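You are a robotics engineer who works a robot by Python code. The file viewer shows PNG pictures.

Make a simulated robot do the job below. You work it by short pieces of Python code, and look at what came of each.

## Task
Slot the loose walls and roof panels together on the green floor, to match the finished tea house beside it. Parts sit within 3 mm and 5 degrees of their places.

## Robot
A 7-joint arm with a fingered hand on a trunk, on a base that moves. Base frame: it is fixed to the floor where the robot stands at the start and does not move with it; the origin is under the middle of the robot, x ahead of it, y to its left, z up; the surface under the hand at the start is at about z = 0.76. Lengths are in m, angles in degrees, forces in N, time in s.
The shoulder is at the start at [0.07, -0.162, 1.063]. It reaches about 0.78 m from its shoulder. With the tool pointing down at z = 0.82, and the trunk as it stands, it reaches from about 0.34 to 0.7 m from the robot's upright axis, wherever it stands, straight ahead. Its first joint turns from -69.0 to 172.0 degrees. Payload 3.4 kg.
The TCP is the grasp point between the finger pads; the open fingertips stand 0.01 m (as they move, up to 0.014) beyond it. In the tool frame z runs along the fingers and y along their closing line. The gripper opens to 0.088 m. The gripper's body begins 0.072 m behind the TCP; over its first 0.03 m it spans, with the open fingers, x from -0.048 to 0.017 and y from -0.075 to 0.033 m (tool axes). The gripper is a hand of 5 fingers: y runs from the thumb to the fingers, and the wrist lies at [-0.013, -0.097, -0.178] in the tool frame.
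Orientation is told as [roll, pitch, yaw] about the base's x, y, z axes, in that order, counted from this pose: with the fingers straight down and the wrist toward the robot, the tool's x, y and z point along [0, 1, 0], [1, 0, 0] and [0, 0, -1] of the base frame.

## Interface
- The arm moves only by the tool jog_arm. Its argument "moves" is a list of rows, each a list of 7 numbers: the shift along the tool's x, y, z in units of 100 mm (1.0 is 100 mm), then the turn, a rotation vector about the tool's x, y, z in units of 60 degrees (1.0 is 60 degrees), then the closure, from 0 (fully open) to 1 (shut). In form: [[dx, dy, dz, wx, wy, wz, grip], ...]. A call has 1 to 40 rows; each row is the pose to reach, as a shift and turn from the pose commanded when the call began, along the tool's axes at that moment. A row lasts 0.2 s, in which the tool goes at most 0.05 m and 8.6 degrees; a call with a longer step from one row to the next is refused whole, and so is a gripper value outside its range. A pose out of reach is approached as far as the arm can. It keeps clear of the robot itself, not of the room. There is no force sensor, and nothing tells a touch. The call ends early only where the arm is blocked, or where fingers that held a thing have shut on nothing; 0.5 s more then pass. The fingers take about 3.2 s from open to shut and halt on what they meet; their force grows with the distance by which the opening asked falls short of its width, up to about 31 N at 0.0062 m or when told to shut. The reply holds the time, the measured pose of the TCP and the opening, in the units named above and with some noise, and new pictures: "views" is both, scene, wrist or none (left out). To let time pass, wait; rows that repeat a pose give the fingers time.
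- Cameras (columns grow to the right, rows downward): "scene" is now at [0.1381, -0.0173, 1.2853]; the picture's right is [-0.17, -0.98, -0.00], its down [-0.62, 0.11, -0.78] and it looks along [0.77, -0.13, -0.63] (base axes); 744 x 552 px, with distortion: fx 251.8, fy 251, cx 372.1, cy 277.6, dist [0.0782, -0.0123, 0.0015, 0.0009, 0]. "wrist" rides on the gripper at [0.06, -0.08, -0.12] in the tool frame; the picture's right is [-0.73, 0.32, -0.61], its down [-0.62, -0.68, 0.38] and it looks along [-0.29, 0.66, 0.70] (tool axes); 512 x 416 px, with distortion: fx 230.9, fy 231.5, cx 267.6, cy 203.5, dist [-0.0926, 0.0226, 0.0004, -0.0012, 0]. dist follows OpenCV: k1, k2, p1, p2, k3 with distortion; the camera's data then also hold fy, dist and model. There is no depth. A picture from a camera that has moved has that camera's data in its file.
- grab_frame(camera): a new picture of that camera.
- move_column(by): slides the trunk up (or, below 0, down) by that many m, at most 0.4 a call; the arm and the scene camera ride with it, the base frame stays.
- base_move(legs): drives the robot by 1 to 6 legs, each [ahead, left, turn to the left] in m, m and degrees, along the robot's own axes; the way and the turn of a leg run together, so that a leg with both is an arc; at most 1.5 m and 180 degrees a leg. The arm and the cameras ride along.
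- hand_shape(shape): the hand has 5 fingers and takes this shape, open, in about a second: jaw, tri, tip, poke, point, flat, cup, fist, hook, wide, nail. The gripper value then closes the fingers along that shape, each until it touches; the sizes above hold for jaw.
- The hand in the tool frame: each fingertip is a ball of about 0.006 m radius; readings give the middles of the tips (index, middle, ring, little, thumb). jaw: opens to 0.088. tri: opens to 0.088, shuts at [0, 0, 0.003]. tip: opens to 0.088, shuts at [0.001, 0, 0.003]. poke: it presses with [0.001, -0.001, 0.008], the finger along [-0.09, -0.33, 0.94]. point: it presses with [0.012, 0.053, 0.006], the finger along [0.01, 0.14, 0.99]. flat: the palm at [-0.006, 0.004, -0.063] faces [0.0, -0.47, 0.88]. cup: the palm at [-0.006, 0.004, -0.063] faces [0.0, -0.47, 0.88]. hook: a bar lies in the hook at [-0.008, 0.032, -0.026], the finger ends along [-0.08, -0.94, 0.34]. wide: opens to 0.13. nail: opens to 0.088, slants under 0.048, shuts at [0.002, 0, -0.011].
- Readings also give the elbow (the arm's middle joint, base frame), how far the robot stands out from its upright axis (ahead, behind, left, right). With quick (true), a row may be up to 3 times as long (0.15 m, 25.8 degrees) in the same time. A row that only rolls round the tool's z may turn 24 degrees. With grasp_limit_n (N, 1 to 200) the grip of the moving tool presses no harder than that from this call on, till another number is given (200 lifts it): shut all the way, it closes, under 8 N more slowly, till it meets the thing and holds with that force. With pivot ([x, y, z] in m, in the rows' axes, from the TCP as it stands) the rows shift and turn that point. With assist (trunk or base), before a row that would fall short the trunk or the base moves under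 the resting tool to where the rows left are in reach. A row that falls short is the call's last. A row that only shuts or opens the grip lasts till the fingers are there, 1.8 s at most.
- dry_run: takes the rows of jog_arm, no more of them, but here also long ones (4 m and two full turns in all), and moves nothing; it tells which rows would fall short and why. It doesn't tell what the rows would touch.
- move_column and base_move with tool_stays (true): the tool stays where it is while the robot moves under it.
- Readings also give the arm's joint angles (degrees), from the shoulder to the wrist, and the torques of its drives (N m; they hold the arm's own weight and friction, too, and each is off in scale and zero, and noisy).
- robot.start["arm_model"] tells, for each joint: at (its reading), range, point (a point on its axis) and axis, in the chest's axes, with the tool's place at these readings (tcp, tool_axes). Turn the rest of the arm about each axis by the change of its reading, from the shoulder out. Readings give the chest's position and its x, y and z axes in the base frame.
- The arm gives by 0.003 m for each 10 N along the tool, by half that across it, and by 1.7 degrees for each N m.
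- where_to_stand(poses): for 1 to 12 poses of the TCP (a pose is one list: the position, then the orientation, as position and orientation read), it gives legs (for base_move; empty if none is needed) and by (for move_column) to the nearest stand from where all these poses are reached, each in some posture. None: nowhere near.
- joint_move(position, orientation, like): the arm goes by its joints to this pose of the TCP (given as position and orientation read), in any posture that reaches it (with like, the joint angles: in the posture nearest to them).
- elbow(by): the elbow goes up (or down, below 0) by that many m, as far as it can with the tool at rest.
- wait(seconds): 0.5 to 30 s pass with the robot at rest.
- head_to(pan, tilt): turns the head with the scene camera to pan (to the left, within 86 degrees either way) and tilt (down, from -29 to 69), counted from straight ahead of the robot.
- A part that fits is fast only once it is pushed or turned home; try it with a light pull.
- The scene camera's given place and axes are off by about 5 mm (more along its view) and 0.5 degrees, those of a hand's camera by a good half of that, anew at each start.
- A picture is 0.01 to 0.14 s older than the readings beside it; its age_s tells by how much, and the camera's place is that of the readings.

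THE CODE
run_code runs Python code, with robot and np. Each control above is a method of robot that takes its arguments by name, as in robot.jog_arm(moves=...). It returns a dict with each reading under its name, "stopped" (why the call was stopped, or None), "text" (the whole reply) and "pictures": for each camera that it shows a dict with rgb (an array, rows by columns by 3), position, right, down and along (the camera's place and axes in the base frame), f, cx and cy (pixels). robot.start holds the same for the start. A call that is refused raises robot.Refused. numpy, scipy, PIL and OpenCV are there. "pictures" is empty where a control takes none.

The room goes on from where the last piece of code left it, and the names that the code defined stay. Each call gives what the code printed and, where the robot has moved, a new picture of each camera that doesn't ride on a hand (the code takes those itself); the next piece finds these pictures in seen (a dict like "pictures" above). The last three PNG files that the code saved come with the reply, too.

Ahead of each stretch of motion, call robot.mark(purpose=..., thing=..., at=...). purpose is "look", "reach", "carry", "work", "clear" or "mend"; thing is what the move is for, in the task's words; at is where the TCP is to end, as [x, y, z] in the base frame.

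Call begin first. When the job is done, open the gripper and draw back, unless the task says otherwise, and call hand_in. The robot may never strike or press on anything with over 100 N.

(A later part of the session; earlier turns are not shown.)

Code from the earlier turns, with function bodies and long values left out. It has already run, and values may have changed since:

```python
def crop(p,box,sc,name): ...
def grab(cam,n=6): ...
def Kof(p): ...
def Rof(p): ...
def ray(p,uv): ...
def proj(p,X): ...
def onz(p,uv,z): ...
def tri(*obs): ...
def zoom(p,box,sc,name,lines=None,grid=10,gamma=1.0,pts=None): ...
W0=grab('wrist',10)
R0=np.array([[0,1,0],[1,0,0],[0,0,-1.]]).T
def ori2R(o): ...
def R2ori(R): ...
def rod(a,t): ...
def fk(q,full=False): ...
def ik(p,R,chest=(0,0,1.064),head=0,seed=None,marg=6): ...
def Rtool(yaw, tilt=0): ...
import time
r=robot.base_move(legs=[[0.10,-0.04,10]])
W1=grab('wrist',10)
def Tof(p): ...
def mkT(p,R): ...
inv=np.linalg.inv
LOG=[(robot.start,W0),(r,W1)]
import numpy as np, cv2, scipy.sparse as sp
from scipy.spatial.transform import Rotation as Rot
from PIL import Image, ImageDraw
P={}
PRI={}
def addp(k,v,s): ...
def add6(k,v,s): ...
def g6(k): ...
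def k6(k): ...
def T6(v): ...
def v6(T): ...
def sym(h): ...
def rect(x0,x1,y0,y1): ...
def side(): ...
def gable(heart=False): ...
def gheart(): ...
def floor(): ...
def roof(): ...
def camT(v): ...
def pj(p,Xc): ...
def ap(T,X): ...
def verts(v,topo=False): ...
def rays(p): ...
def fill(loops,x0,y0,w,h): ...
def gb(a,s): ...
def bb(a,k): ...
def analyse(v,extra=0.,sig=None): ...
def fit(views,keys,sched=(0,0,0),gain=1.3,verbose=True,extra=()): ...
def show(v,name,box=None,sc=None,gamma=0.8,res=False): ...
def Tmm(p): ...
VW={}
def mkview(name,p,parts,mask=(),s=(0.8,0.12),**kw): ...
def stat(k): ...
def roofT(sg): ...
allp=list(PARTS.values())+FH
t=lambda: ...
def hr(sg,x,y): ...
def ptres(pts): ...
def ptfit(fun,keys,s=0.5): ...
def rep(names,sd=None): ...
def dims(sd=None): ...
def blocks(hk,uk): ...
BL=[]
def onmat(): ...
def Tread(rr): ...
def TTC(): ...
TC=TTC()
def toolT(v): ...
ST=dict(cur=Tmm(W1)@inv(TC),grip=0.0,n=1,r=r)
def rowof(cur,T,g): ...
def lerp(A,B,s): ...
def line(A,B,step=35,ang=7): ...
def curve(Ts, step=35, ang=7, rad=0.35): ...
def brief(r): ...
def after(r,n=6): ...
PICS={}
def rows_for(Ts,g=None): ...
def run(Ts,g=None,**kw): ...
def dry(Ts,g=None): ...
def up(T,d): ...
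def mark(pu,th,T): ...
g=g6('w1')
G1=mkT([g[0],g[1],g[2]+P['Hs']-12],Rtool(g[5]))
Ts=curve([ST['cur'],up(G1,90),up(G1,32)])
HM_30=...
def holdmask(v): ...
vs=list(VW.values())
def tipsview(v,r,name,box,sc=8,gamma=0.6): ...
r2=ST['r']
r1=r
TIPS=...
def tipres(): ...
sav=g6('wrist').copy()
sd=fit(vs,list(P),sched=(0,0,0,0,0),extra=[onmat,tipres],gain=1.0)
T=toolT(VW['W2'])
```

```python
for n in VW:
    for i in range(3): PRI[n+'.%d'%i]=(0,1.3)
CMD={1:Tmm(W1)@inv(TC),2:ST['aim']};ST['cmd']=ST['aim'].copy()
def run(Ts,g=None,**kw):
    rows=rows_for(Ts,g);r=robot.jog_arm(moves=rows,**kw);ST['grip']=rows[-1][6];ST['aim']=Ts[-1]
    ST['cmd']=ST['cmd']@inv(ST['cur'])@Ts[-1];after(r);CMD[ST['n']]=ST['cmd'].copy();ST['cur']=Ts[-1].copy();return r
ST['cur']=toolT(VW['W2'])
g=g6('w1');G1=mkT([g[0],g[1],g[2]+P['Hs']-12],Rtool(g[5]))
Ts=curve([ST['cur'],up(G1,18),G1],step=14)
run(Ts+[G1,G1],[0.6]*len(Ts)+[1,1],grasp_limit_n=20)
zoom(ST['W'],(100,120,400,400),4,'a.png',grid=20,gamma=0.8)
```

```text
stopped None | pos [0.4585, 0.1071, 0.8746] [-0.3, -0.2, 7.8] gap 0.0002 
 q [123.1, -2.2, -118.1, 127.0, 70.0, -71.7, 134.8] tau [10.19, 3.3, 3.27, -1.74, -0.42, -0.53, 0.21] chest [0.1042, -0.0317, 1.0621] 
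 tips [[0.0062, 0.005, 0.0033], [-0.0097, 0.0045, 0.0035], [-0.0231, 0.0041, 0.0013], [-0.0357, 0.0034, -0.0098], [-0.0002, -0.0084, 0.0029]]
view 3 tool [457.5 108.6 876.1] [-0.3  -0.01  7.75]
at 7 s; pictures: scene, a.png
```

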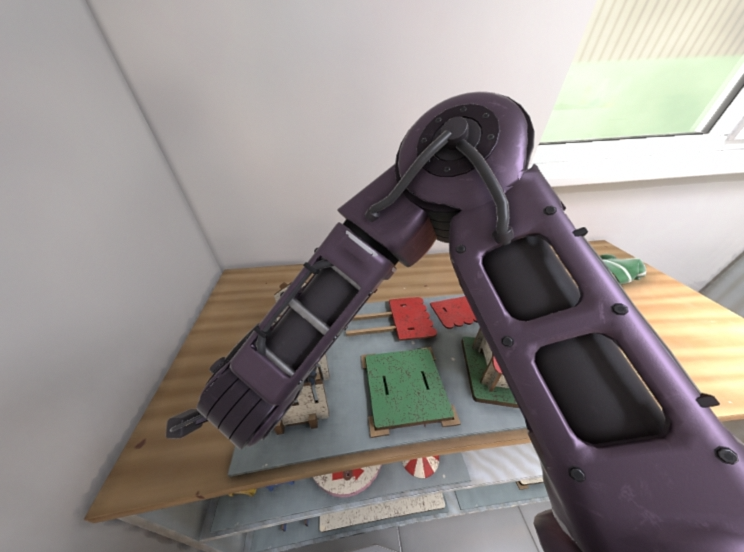

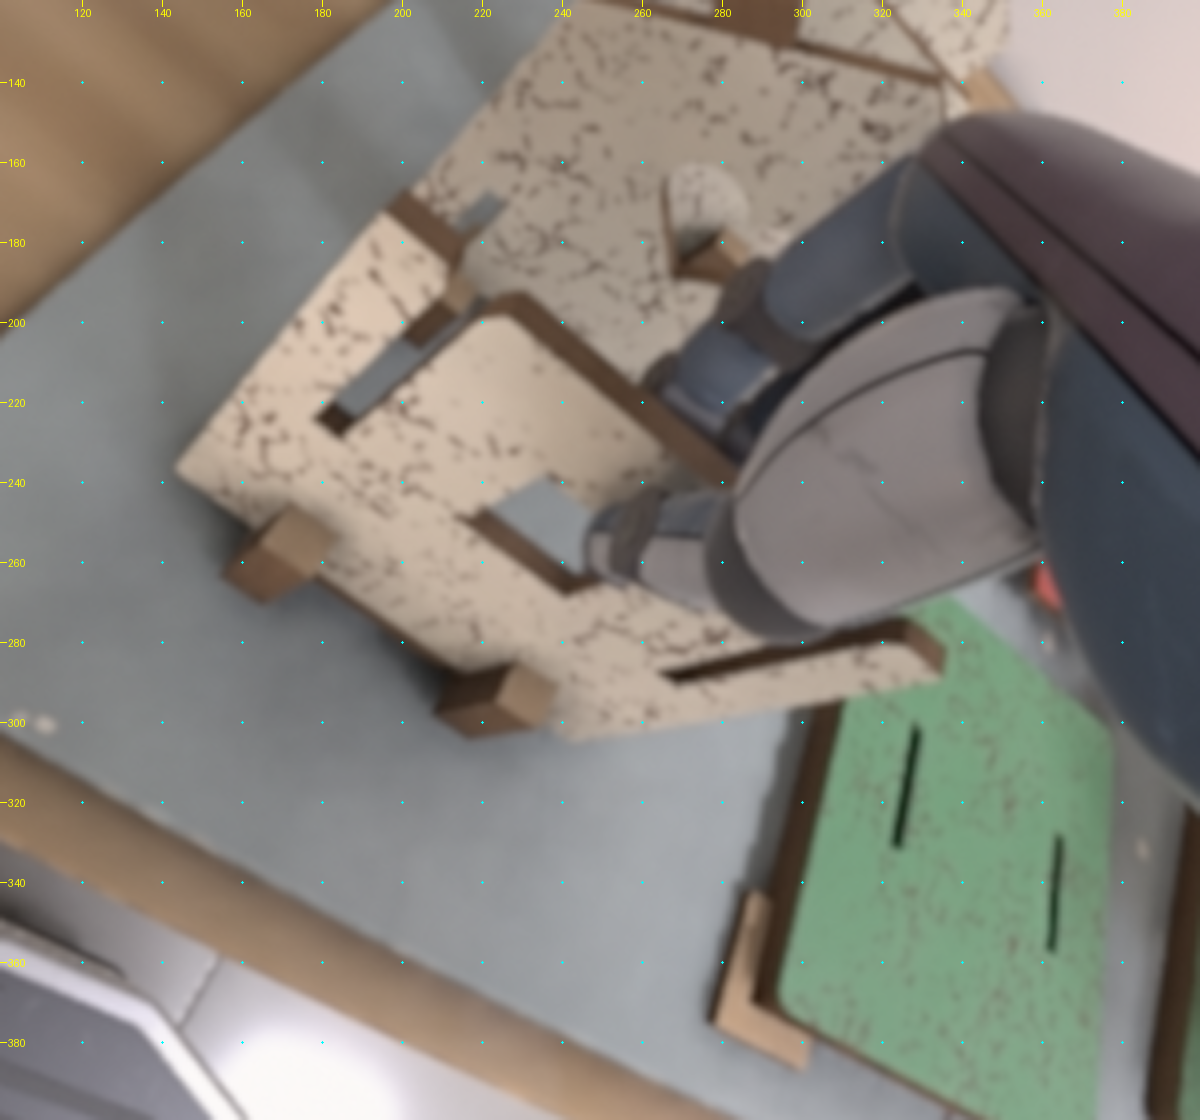

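```python
HM_shut=[(257,213),(262,205),(278,190),(300,168),(335,143),(512,143),(512,416),(420,416),(420,340),(385,318),(356,260),(325,273),(303,281),(290,281),(270,273),(250,268),(242,260),(244,246),(258,239),(280,239),(283,232)]
def held(k): return lambda v:toolT(VW[v['wv']] if 'wv' in v else v)@T6(g6(k))@FLIP
FLIP=inv(mkT([0,0,0],R0))
def static(*skip): return [q for q in allp+BL if q[0] not in skip]
add6('h1',v6(inv(G1)@T6(g6('w1'))@inv(FLIP)),[4,4,4,3,3,3]);print(g6('h1'))
v=mkview('W3',ST['W'],static('w1')+[('w1',side,held('h1'))],[HM_shut],s=(1.3,.12))
sd=fit([v],k6('W3')+k6('h1'),sched=(2,1,0.5,0,0,0),gain=1.1)
rep(['W3','h1'],sd);T=toolT(v);print(T[:3,3],R2ori(T[:3,:3]),v6(held('h1')(v)),g6('w1'))
show(v,'a.png',box=(130,150,350,320),sc=5)
tipsview(v,ST['r'],'b.png',(220,180,320,300))
```

```text
[ -0.       0.     104.5798   0.0369  -0.1299  -0.0001]
2 [9.3] max step W3.2 1.24
1 [9.0] max step W3.2 0.72
0.5 [8.5] max step h1.3 0.22
0 [7.6] max step h1.1 0.14
0 [7.2] max step h1.1 0.08
0 [7.1] max step h1.1 0.05
W3 [-0.88 -0.79  2.2   0.04  0.03  0.15] [0.09 0.07 0.06 0.01 0.02 0.01]
h1 [  0.74  -0.96 104.22   1.3    0.24   0.49] [0.07 0.04 0.1  0.03 0.04 0.04]
[459.1947 109.3688 874.3245] [-0.1993 -0.1043  7.6553] [458.3777 109.6382 770.1023   0.0391   1.1957   7.1651] [458.8221 109.7023 770.1356  -0.1299   0.0369   7.524 ]
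at 7 s; pictures: a.png, b.png
```

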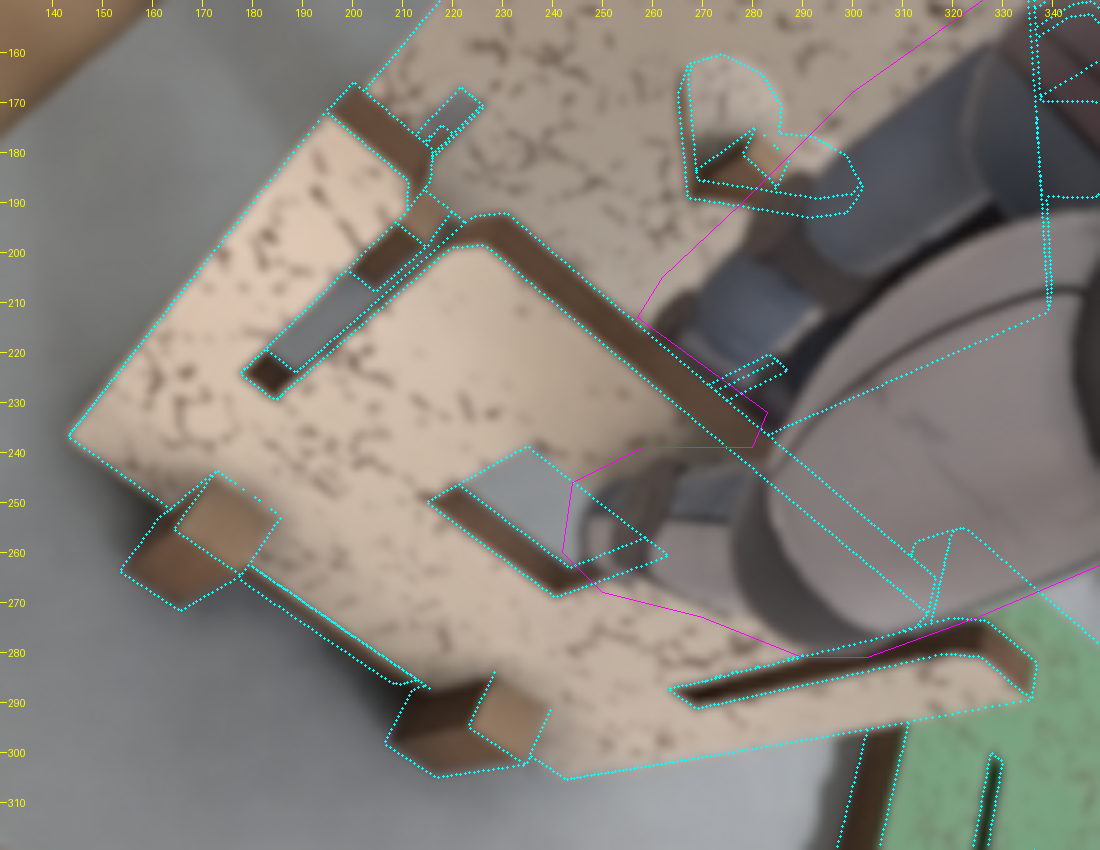

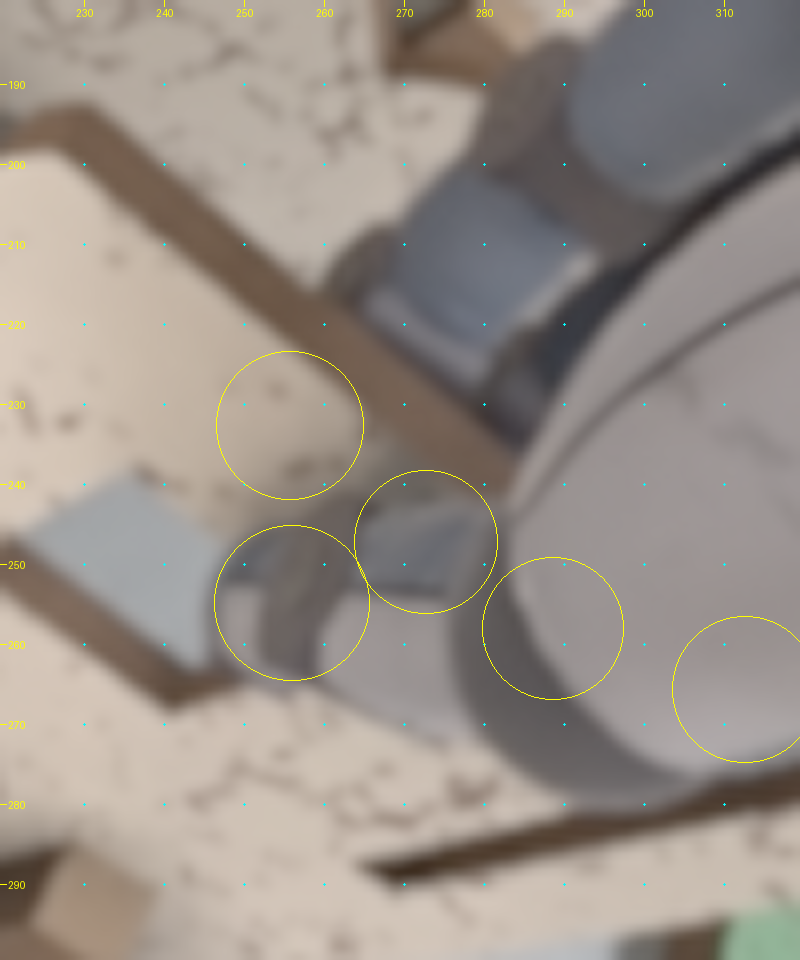

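```python
def Fl(): return T6(g6('fl_')*[1,1,1,0,0,1])
def tool_for(Tpart,hk): return Tpart@inv(T6(g6(hk))@FLIP)
ST['cur']=toolT(VW['W3'])
TL=Fl()@T6([0,P['ss'],0,0,0,90])
H=tool_for(up(TL,22),'h1')
c=ST['cur'];a=up(c,52)
mid=lerp(a,up(H,22),0.5);mid[0,3]-=18
Ts=line(c,up(c,30),15)+curve([up(c,30),a,mid,up(H,22),H],step=25,ang=7.5,rad=0.45)
print(len(Ts));dry(Ts)
mark('carry','first side wall',tool_for(TL,'h1'))
run(Ts)
zoom(ST['W'],(60,100,400,400),3,'a.png',grid=20,gamma=0.8)
zoom(ST['S'],(330,300,480,450),7,'b.png',gamma=0.8)
```

```text
16
every row is in reach
fingertips at the last pose, as now bent (base frame): [[0.515, -0.058, 0.901], [0.531, -0.056, 0.901], [0.543, -0.054, 0.903], [0.556, -0.053, 0.915], [0.522, -0.07, 0.901]]
stopped None | pos [0.5216, -0.0611, 0.9042] [-0.2, -1.4, 97.7] gap 0.0002 
 q [113.2, 55.7, -116.2, 117.7, 123.3, -46.5, -42.1] tau [10.15, -2.22, 5.39, -0.8, 0.24, 0.43, 0.14] chest [0.1049, -0.034, 1.0641] 
 tips [[0.0038, 0.0066, 0.0032], [-0.0093, 0.0039, 0.0032], [-0.0236, 0.001, 0.0005], [-0.0348, 0.0002, -0.0104], [0.0018, -0.0068, 0.0015]]
view 4 tool [522.5 -60.4 904.9] [-0.21 -1.29 97.64]
at 11 s; pictures: scene, a.png, b.png
```

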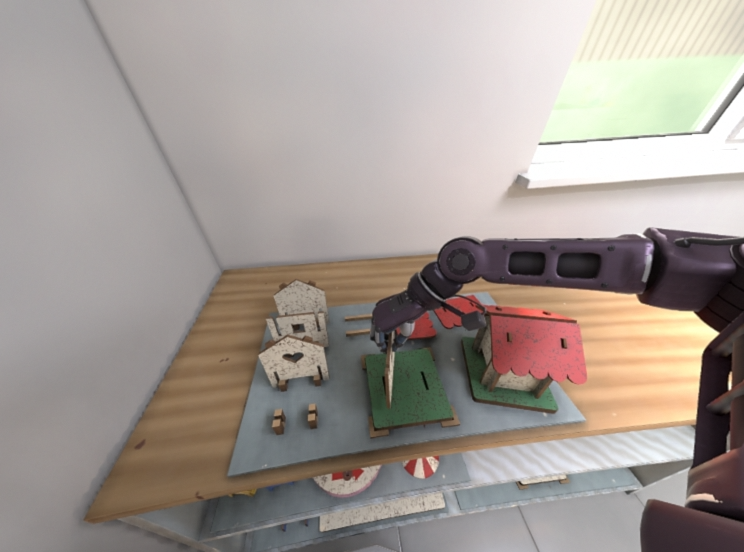

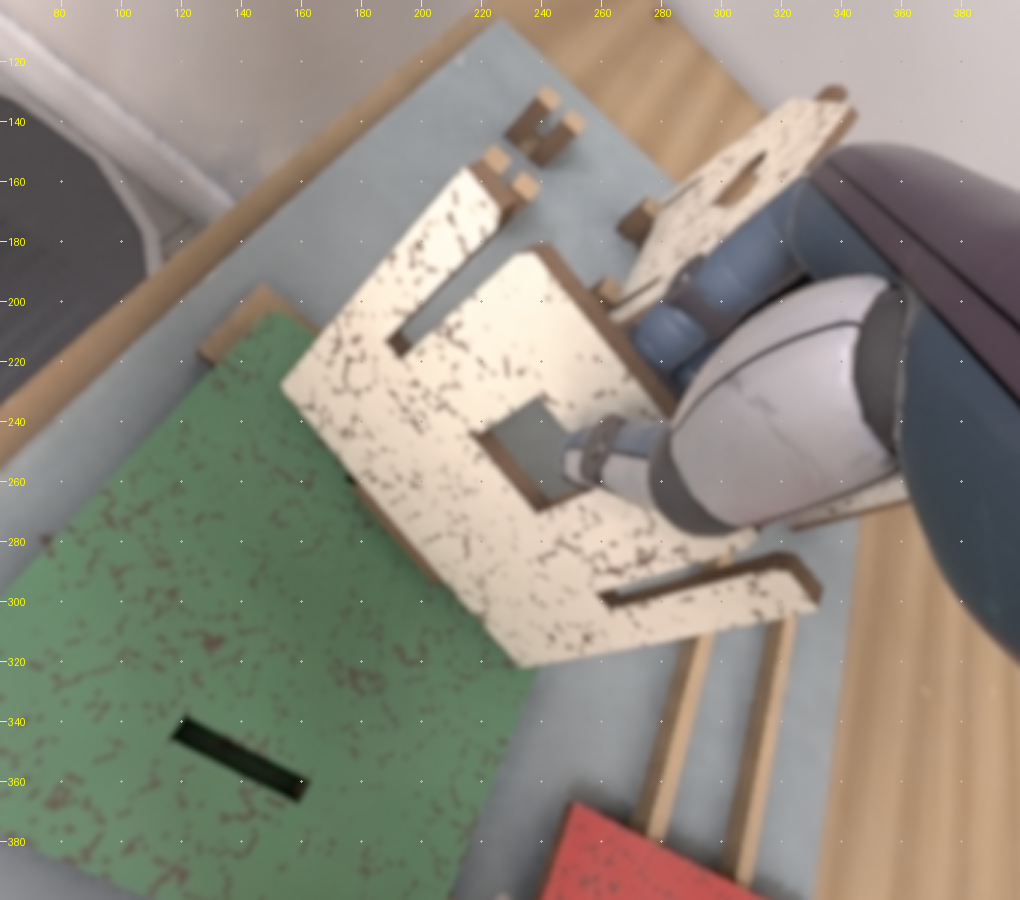

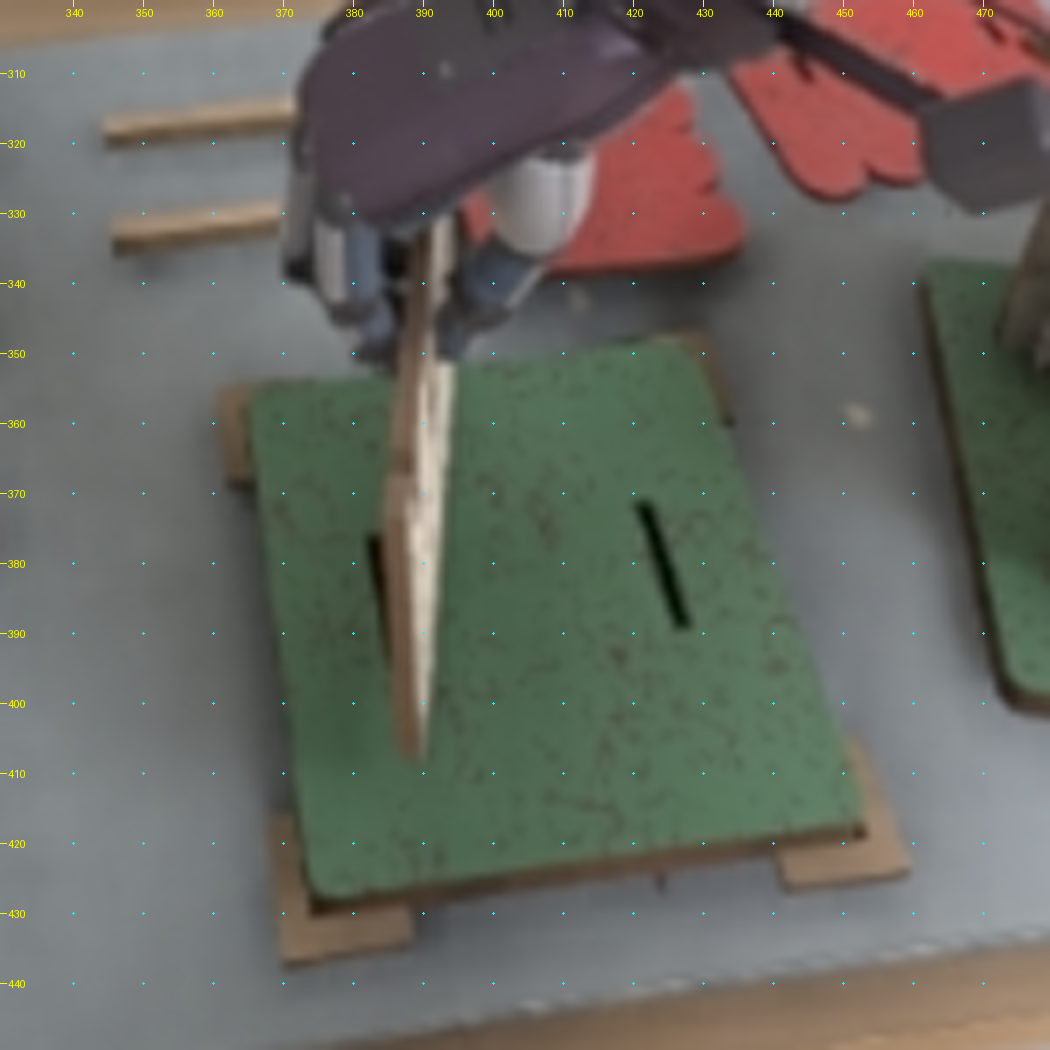

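```python
add6('h1b',g6('h1')+[0,0,0,0,0,10],[5,5,4,4,4,8])
v=mkview('W4',ST['W'],static('w1')+[('w1',side,held('h1b'))],[HM_shut],s=(1.5,.15))
s=mkview('S4',ST['S'],static('w1')+[('w1',side,held('h1b'))],[[(366,290),(366,342),(380,355),(398,355),(418,335),(420,322),(440,314),(458,330),(485,335),(500,300),(500,230),(400,230)]],s=(1.3,.12),wv='W4',dep=['W4'])
def hp(v,pose,L): return np.concatenate([pj(v['p'],ap(inv(camT(v))@pose(v),np.array([x],float)))[0]-u for x,u in L])
tt=-P['t']/2;Lh=P['Ls']/2
ptfit(lambda:np.r_[hp(v,held('h1b'),[((tt,Lh,0),(152.7,227.5)),((tt,-Lh,0),(232.5,322.3)),((tt,Lh,P['Hs']),(214.5,155.5)),((tt,-Lh,P['Hs']),(332,301.5))]),
  hp(v,stat('fl_'),[((-20.2,-P['ss'],0),(119,341.7)),((20.2,-P['ss'],0),(161.5,363.3))])],k6('W4')+k6('h1b'))
sd=fit([v,s],k6('W4')+k6('S4')+k6('h1b'),sched=(1,0.5,0,0,0),gain=1.1)
rep(['W4','S4','h1b'],sd);print(v6(inv(TL)@held('h1b')(v)))
def tipmid(hk,rr):
    t=np.array(rr['fingertips'])*1000
    def f():
        x=ap(inv(T6(g6(hk))@FLIP),t)[:,0];return np.array([(x[4]+(x[0]+x[1])/2)/2/0.5])
    return f
print(ap(inv(T6(g6('h1b'))@FLIP),np.array(ST['r']['fingertips'])*1000))
show(v,'a.png',box=(80,120,360,400),sc=4);show(s,'b.png',box=(350,320,460,440))
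```

```text
rms px 0.34948474731285467 max 0.512876066027701
1 [9.5, 9.6] max step W4.1 1.08
0.5 [9.5, 8.9] max step W4.1 0.48
0 [9.2, 8.5] max step W4.0 0.23
0 [9.2, 8.4] max step W4.1 0.11
0 [9.2, 8.4] max step W4.1 0.09
W4 [-2.21  6.89 -3.2  -0.03 -0.07  0.03] [0.25 0.19 0.07 0.03 0.05 0.02]
S4 [ 0.21 -0.34  0.99  0.01  0.01 -0.01] [0.28 0.24 0.12 0.03 0.02 0.01]
h1b [  0.85  -4.89 103.79   5.28  -1.12  15.89] [0.04 0.03 0.05 0.02 0.03 0.04]
[-12.5346  -1.252   22.5334  -0.932    4.0528 -15.8952]
[[  0.9336   4.0137 101.2069]
 [  1.9443  -9.3223 101.0378]
 [  2.8445 -23.9199 103.5457]
 [  4.1496 -35.1223 114.3943]
 [-11.5003  -1.6118 101.6548]]
at 11 s; pictures: a.png, b.png
```

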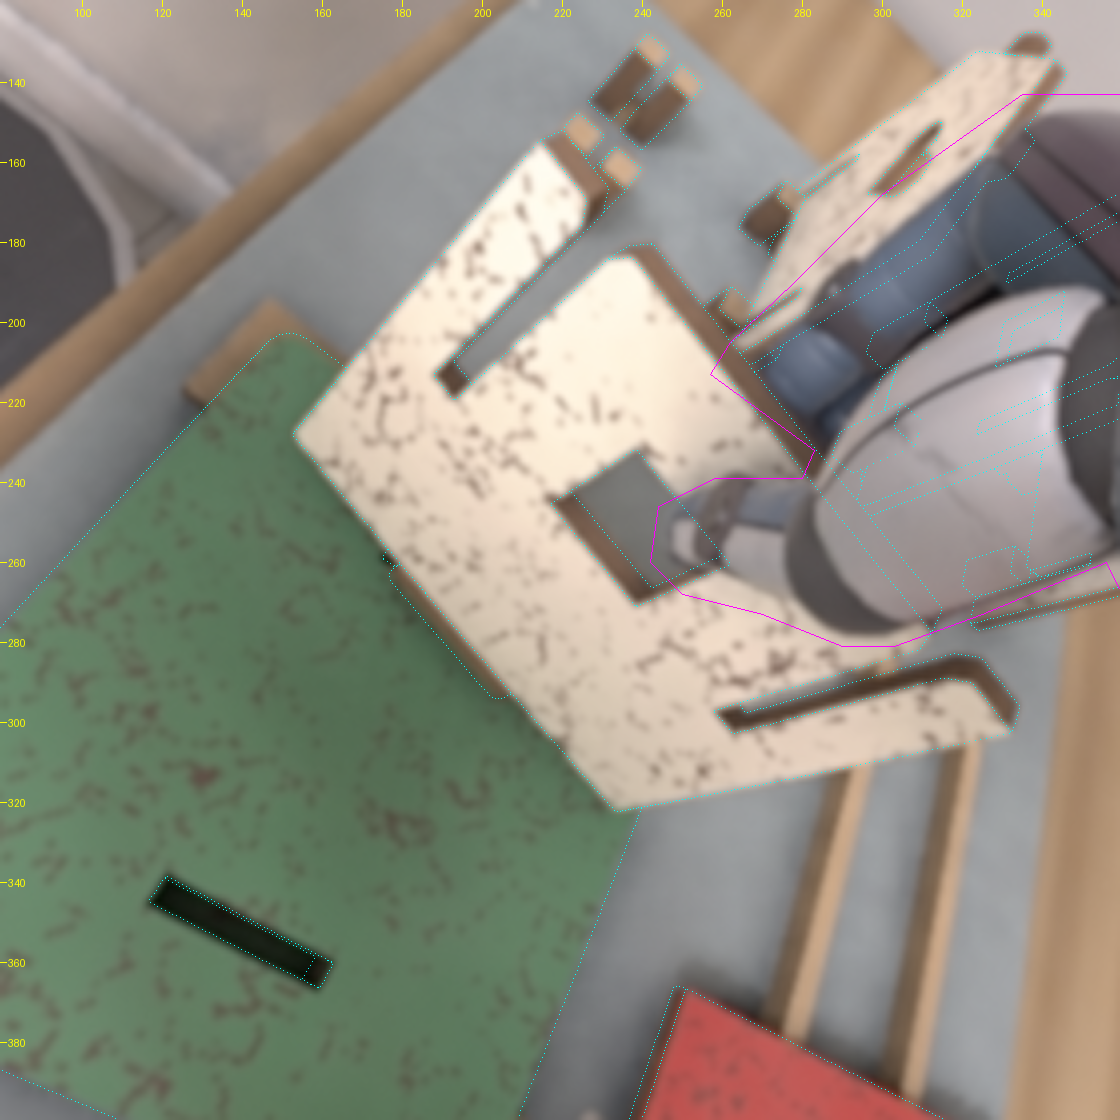

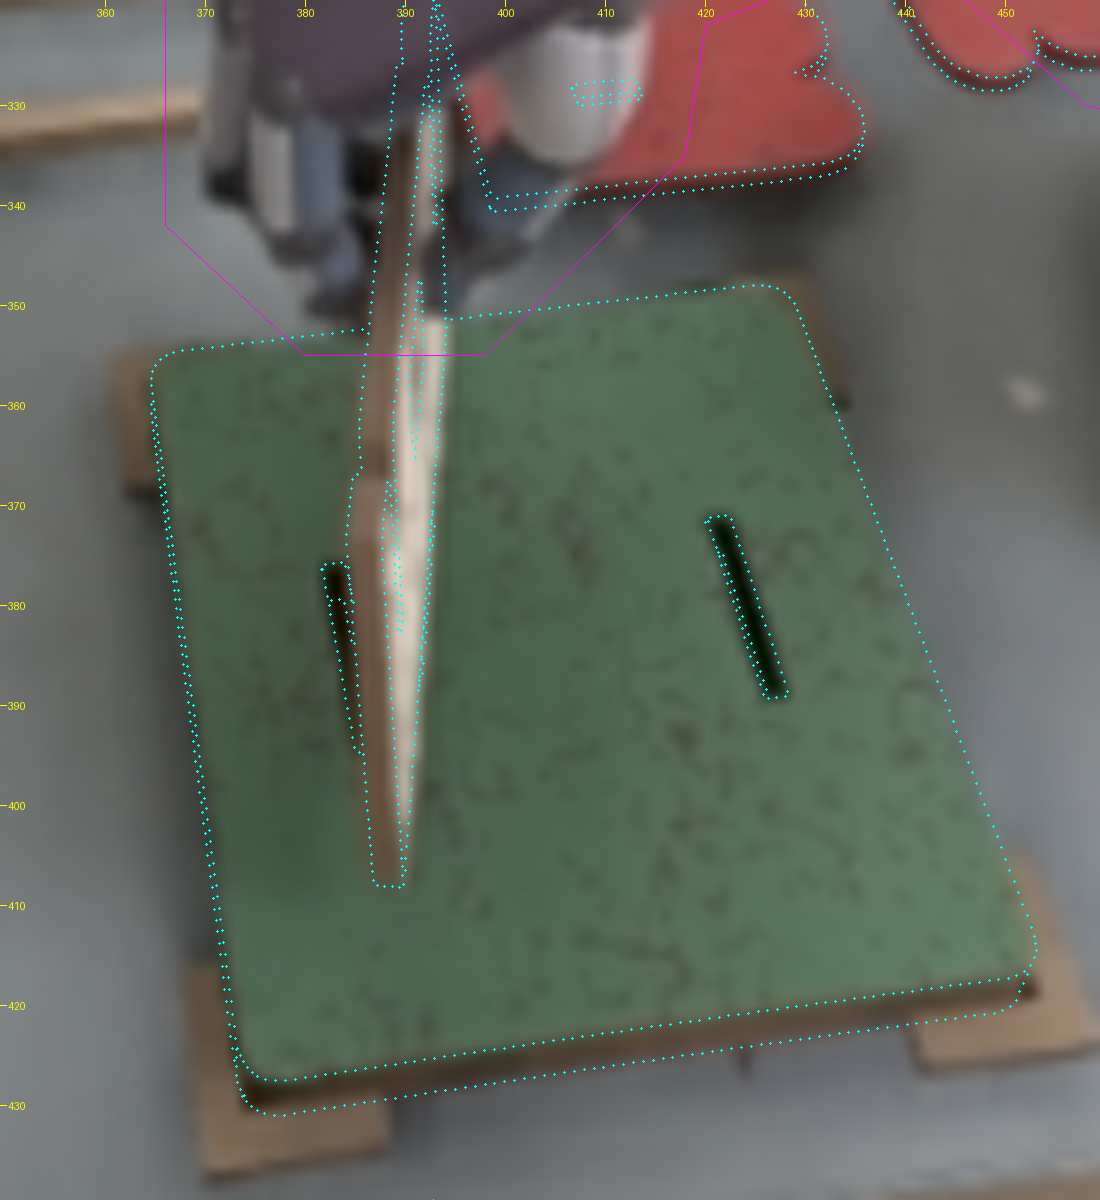

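```python
EX=[onmat,tipres,tipmid('h1',PICS[3][2]),tipmid('h1b',PICS[4][2])]
vs=list(VW.values())
for n in VW:
    for i in range(3): PRI[n+'.%d'%i]=(0,1.5);PRI[n+'.%d'%(i+3)]=(0,0.15)
t0=time.time()
sd=fit(vs,list(P),sched=(0,0,0,0),extra=EX,gain=1.0);print(time.time()-t0)
print(tipres(),EX[2](),EX[3]())
rep(['scene','wrist','fl_','w1','gh','w2','g2','rA','rB','fh','h1','h1b']+list(VW),sd);dims(sd)
TL=Fl()@T6([0,P['ss'],0,0,0,90]);print(v6(inv(TL)@held('h1b')(VW['W4'])))
for n in(1,2,3,4):
    T=toolT(VW['W%d'%n]);print(n,T[:3,3]-CMD[n][:3,3],R2ori(T[:3,:3])-R2ori(CMD[n][:3,:3]), (VW['W%d'%n]['T']@inv(TC))[:3,3]-T[:3,3])
show(VW['W4'],'a.png',box=(100,140,340,380),sc=5,res=True)
```

```text
0 [8.7, 8.1, 5.7, 6.5, 6.8, 7.1, 9.2, 8.4] max step wrist.2 4.75
0 [8.7, 8.1, 5.7, 6.5, 6.8, 7.0, 8.8, 8.3] max step rA.0 0.32
0 [8.7, 8.0, 5.7, 6.5, 6.8, 7.0, 8.6, 8.3] max step rA.0 0.14
0 [8.7, 8.0, 5.7, 6.5, 6.8, 7.0, 8.5, 8.3] max step rA.0 0.07
19.23780608177185
[-1.0572  2.2258 -1.0844  0.8496  2.9132 -3.9258  2.3759  0.8597 -0.0162 -0.9894 -0.7316 -0.0896  1.1403 -0.8743] [0.195] [-2.3928]
scene [ 1.11 -2.03 -2.37  0.11  0.33  0.02] [1.39 1.15 1.86 0.1  0.16 0.14]
wrist [-0.33  3.6   1.31 -0.   -0.07 -0.1 ] [0.35 0.44 0.68 0.12 0.09 0.13]
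fl_ [524.94 -98.34 779.94  -0.01  -0.06   7.36] [0.77 0.8  1.03 0.05 0.06 0.17]
w1 [456.53 112.   773.38  -0.12  -0.01   7.41] [0.71 0.72 1.05 0.06 0.05 0.17]
gh [536.64 122.6  764.22  -0.06   0.11   7.53] [0.72 0.72 1.07 0.05 0.06 0.17]
w2 [617.37 133.15 773.36  -0.12  -0.01   7.49] [0.83 0.8  1.06 0.08 0.07 0.18]
g2 [697.39 143.62 764.37  -0.1    0.13   7.62] [1.02 0.93 1.08 0.06 0.11 0.19]
rA [703.99 -87.45 776.41   0.     0.1  187.27] [1.05 0.96 1.08 0.15 0.1  0.19]
rB [ 791.4  -267.52  764.18    0.06   -0.09  104.61] [1.54 1.54 1.09 0.14 0.13 0.23]
fh [ 560.72 -317.93  779.65    0.12    0.02  -97.45] [1.24 1.41 1.05 0.05 0.05 0.17]
h1 [  2.58  -4.12 101.21   1.3    0.28   0.64] [0.33 0.32 0.63 0.08 0.08 0.18]
h1b [  2.65  -7.93 100.74   5.2   -1.08  16.03] [0.33 0.32 0.63 0.08 0.08 0.17]
S0 [ 0.27  0.2  -0.86 -0.03 -0.    0.01] [0.93 0.89 0.89 0.09 0.09 0.09]
S1 [-0.13 -0.08 -0.01  0.03  0.02 -0.  ] [0.88 0.87 0.86 0.09 0.09 0.09]
W0 [ 0.72 -0.78 -0.73 -0.02  0.04 -0.03] [0.8  0.71 0.74 0.07 0.07 0.07]
W1 [-0.07 -1.64 -1.05  0.05  0.02  0.02] [0.79 0.69 0.65 0.07 0.07 0.07]
W2 [-2.1  -2.62  2.35  0.17 -0.13 -0.15] [0.74 0.67 0.66 0.07 0.07 0.07]
W3 [-1.03 -2.07  2.54  0.06  0.04  0.13] [0.77 0.66 0.66 0.07 0.07 0.07]
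W4 [-0.59  2.28  0.04 -0.08 -0.09 -0.  ] [0.75 0.76 0.7  0.08 0.09 0.08]
S4 [ 0.02 -0.4   0.72  0.01  0.02 -0.  ] [0.89 0.88 0.87 0.09 0.09 0.09]
t=5.58(0.03), gs=42.56(0.15), sw=6.31(0.04), Hs=116.82(0.43), sc=2.22(0.08), sch=4.25(0.17), Ls=118.06(0.42), hs=58.69(0.24), tw=40.74(0.85), tc=1.25(0.96), tch=2.88(0.99), td=9.12(0.19), ww=25.83(0.11), wv0=61.44(0.24), wv1=90.50(0.35), ss=42.57(0.15), gw=5.90(0.09), Wg=117.99(0.42), pitch=34.93(0.04), Ha=158.02(0.57), gc=1.76(0.96), gc2=2.17(0.81), gch=2.92(0.90), hb=26.42(0.15), hg=58.38(0.30), hw=20.20(0.10), hh=33.56(0.21), h0=76.64(0.31), gtl=15.74(0.11), gth=10.32(0.06), gtc=1.46(0.27), gtch=1.67(0.29), gtd=36.51(0.16), gtsk=0.01(0.01), Lf=152.83(0.55), Wf=153.08(0.55), fr=6.81(0.20), fl=40.33(0.19), fw=5.52(0.05), tf=14.57(0.10), Lr=142.12(0.51), Wr=98.63(0.36), rs=13.68(0.24), rw=6.90(0.18), rl=16.94(0.20), rd=36.40(0.17), tr=5.44(0.06), rgap=0.44(0.08), rup=0.64(0.09), mat=764.30(1.07), bu=30.38(0.12), bw=13.06(0.10), bd=11.75(0.10), bh=35.27(0.21), bg=2.75(0.08), bhg=25.82(0.21), bug=35.03(0.14)
[-12.4355  -1.1439  22.5505  -0.9299   4.0172 -15.8439]
1 [0.2856 1.4788 1.3822] [ 0.012  -0.055   0.0079] [-0.2856 -1.4788 -1.3822]
2 [-0.5745  4.3016 -1.3669] [-0.1     0.0028  0.0377] [-2.4972 -3.3009  1.9695]
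3 [-0.1877  3.9211 -1.7487] [-0.2907 -0.1012  0.1709] [-2.6938 -1.7387  1.5264]
4 [ 0.3094  0.5674 -0.32  ] [-0.0067  0.394  -0.2555] [-1.2117  1.7699  1.4934]
at 11 s; pictures: a.png
```

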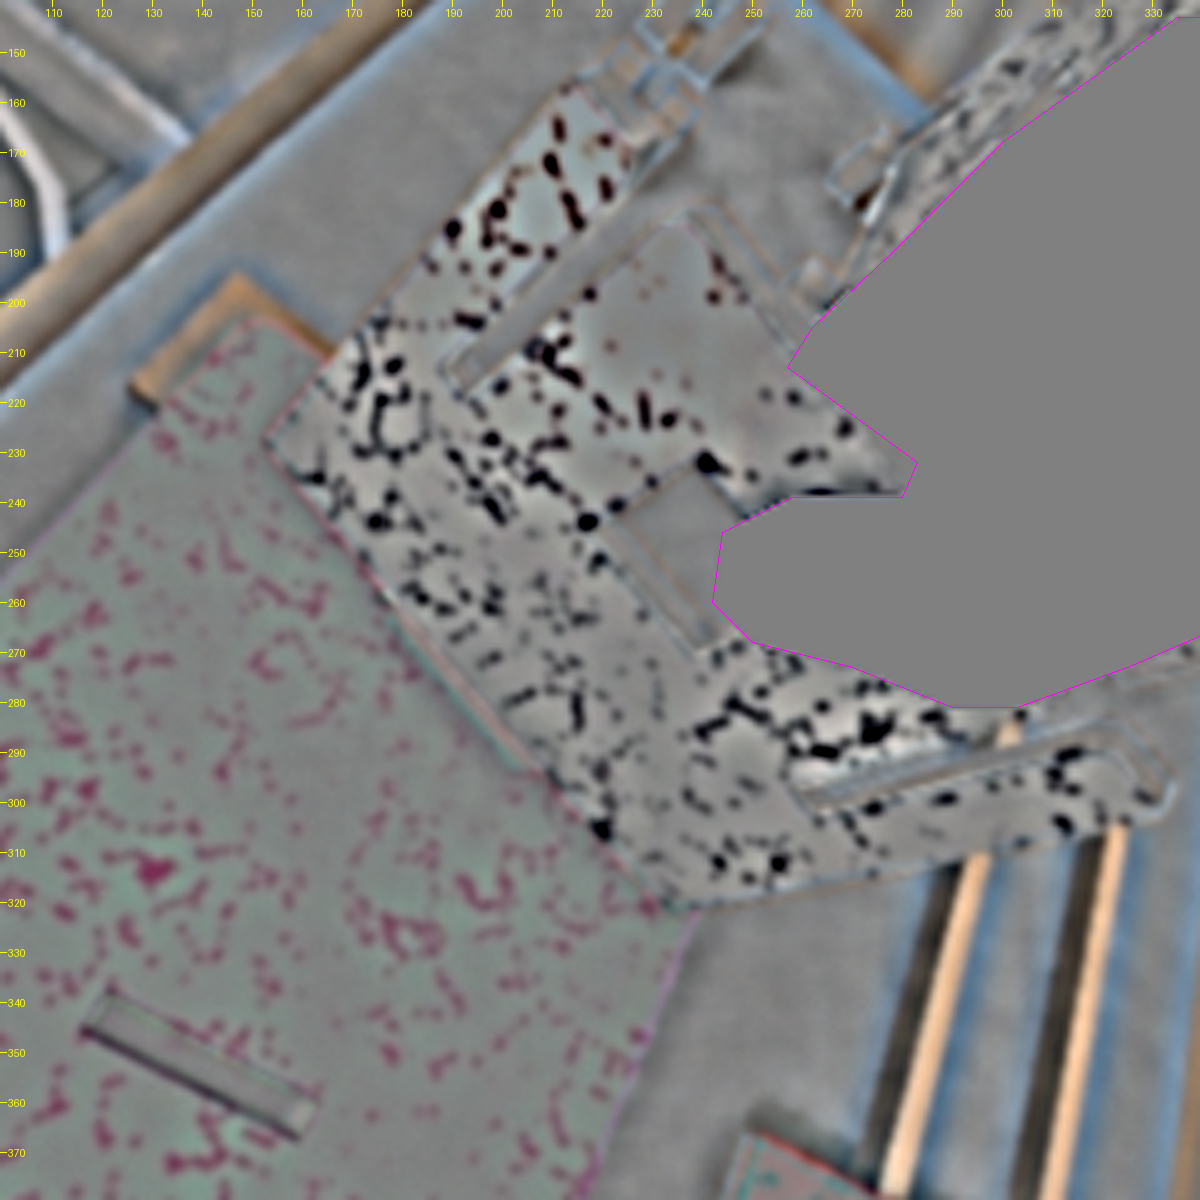

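```python
addp('fw',6.3,0.1);addp('fl',41,1)
ST['cur']=toolT(VW['W4'])
H=tool_for(up(TL,12.5),'h1b')
run(line(ST['cur'],H,8,6))
SM_L=[(366,290),(366,346),(380,359),(398,359),(418,339),(420,326),(440,318),(458,334),(490,339),(505,300),(500,230),(400,230)]
def measure(part,shape,hk_old,target,smask,wmask=None,parts=None,sched=(1.5,1,0.5,0,0,0),sbox=(350,320,460,440),wbox=(100,140,340,380),skip=()):
    n=ST['n'];hk='h%d_'%n;add6(hk,g6(hk_old),[3,3,3,3,3,4])
    ps=(parts if parts is not None else static(part))+[(part,shape,held(hk))]
    v=mkview('W%d'%n,ST['W'],ps,[wmask or HM_shut],s=(2.5,.2),skip=list(skip))
    prev=[k for k in VW if k[0]=='W' and k!=v['name']][-1]
    for i in range(3): P[v['name']+'.%d'%i]=P[prev+'.%d'%i]
    vv=[v];keys=k6(v['name'])+k6(hk)
    if smask is not None:
        s=mkview('S%d'%n,ST['S'],ps,[smask],s=(1.5,.15),wv=v['name'],dep=[v['name']],skip=list(skip));vv.append(s);keys+=k6(s['name'])
    fit(vv,keys,sched=sched[:-1],gain=1.15,verbose=False);sd=fit(vv,keys,sched=(0,),gain=1.1)
    rep([x['name'] for x in vv]+[hk],sd);ST['cur']=toolT(v);ST['hk']=hk
    print('part vs target',np.round(v6(inv(target)@held(hk)(v)),2))
    show(v,'a.png',box=wbox)
    if smask is not None: show(s,'b.png',box=sbox)
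    return hk
hk=measure('w1',side,'h1b',TL,SM_L)
zoom(ST['W'],(140,220,260,330),9,'c.png',gamma=0.8)
```

```text
stopped None | pos [0.5194, -0.0544, 0.8942] [-0.5, -5.7, 113.9] gap 0.0002 
 q [105.4, 53.2, -110.8, 110.3, 134.5, -54.6, -65.6] tau [10.44, -0.84, 5.24, -0.23, 0.47, 0.33, 0.13] chest [0.1056, -0.0331, 1.0631] 
 tips [[0.0058, 0.006, 0.0045], [-0.0093, 0.0039, 0.0032], [-0.0236, 0.001, 0.0005], [-0.0348, 0.0002, -0.0104], [0.0008, -0.008, 0.003]]
view 5 tool [519.7 -53.8 895.2] [ -0.68  -5.76 113.9 ]
0 [7.4, 7.8] max step W5.0 0.09
W5 [-0.44  2.92 -0.12 -0.11 -0.11 -0.  ] [0.26 0.21 0.08 0.04 0.05 0.03]
S5 [-0.07 -0.62  1.04 -0.01  0.03 -0.01] [0.29 0.25 0.12 0.03 0.03 0.01]
h5_ [  2.4   -6.86 100.91   4.21  -0.94  12.59] [0.05 0.03 0.06 0.02 0.04 0.04]
part vs target [ 2.92 -0.5  12.34 -0.33 -1.41  3.85]
at 12 s; pictures: scene, a.png, b.png, c.png
```

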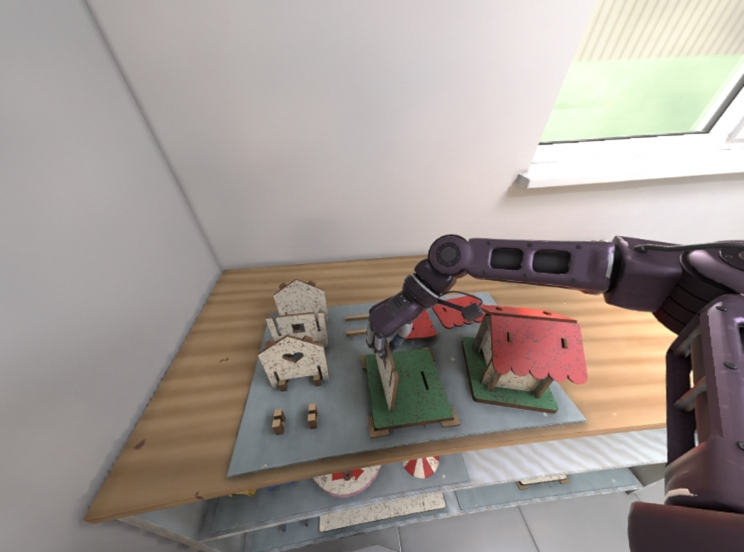

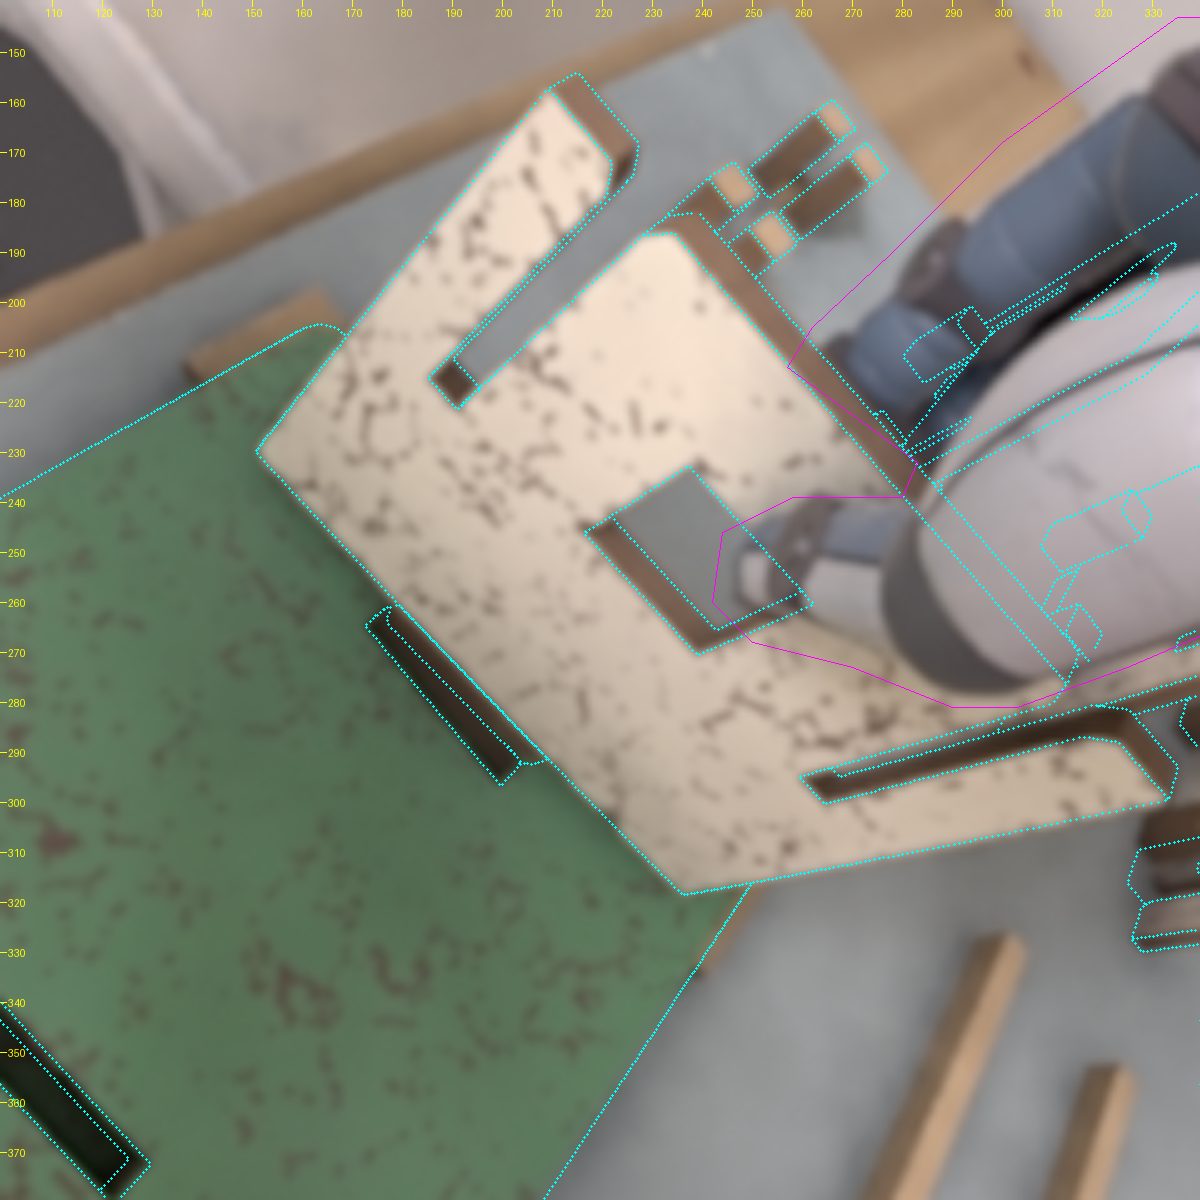

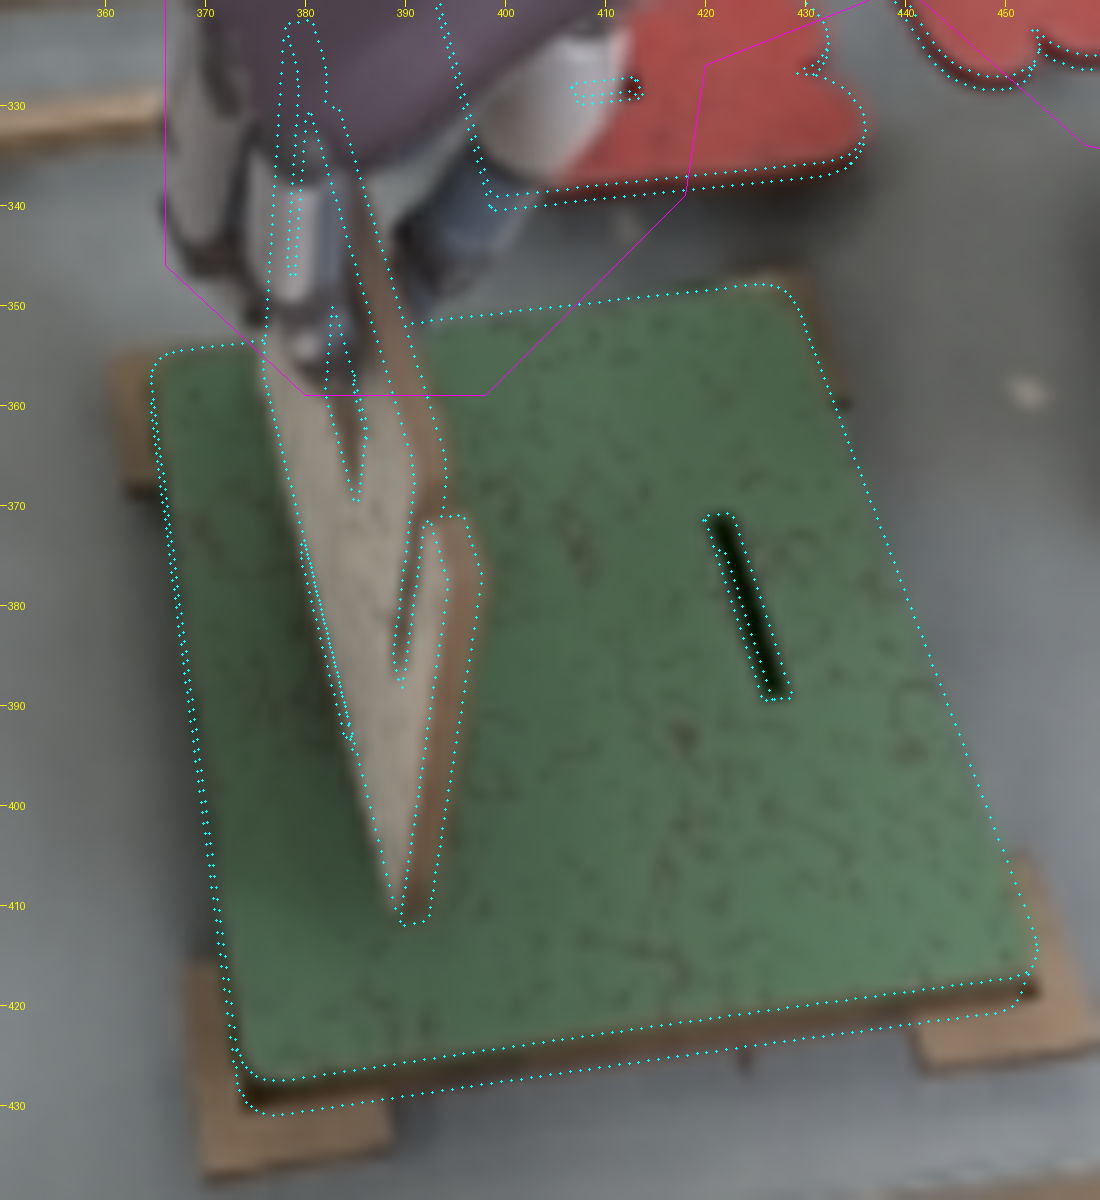

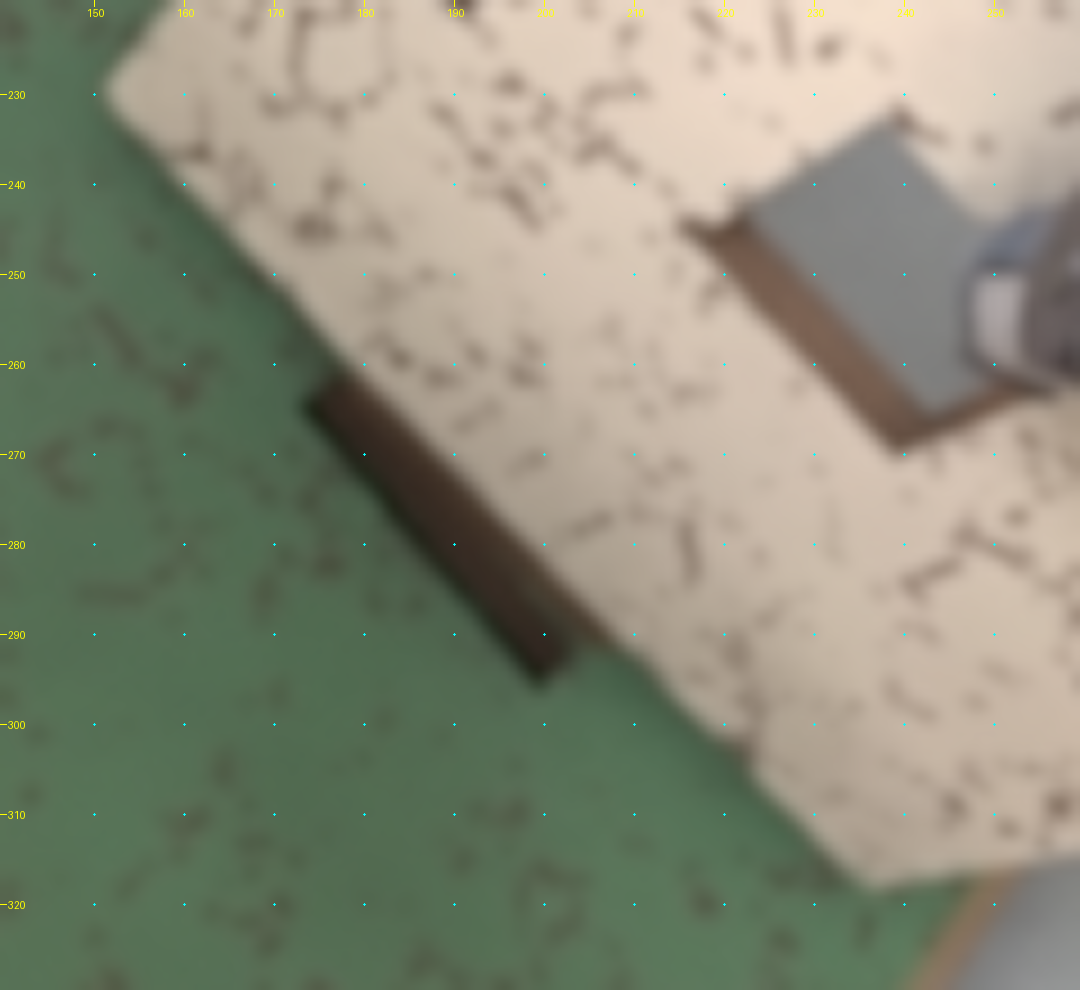

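```python
H=tool_for(up(TL,10.8),hk)
run(line(ST['cur'],H,3,2))
hk=measure('w1',side,hk,TL,SM_L)
zoom(ST['W'],(140,220,260,330),9,'c.png',gamma=0.6)
```

```text
stopped None | pos [0.5188, -0.0555, 0.8926] [0.1, -4.4, 110.1] gap 0.0002 
 q [106.9, 53.5, -112.2, 111.9, 131.9, -52.4, -60.1] tau [10.71, -0.81, 5.44, -0.43, 0.43, 0.28, 0.12] chest [0.1055, -0.0331, 1.0631] 
 tips [[0.0044, 0.0059, 0.0037], [-0.0093, 0.0039, 0.0032], [-0.0236, 0.001, 0.0005], [-0.0348, 0.0002, -0.0104], [0.0001, -0.0069, 0.0019]]
view 6 tool [520.9 -54.5 894.6] [  0.1   -4.25 110.01]
0 [7.6, 7.8] max step W6.0 0.09
W6 [-1.81  0.93  0.01 -0.3  -0.08 -0.01] [0.27 0.24 0.08 0.04 0.05 0.04]
S6 [-0.   -0.42  0.7   0.    0.02 -0.01] [0.3  0.25 0.12 0.03 0.03 0.01]
h6_ [  0.48  -7.08 100.97   4.2   -1.81  13.28] [0.05 0.03 0.06 0.02 0.04 0.04]
part vs target [-0.62 -0.98 11.49 -0.83  0.34 -0.87]
at 13 s; pictures: scene, a.png, b.png, c.png
```

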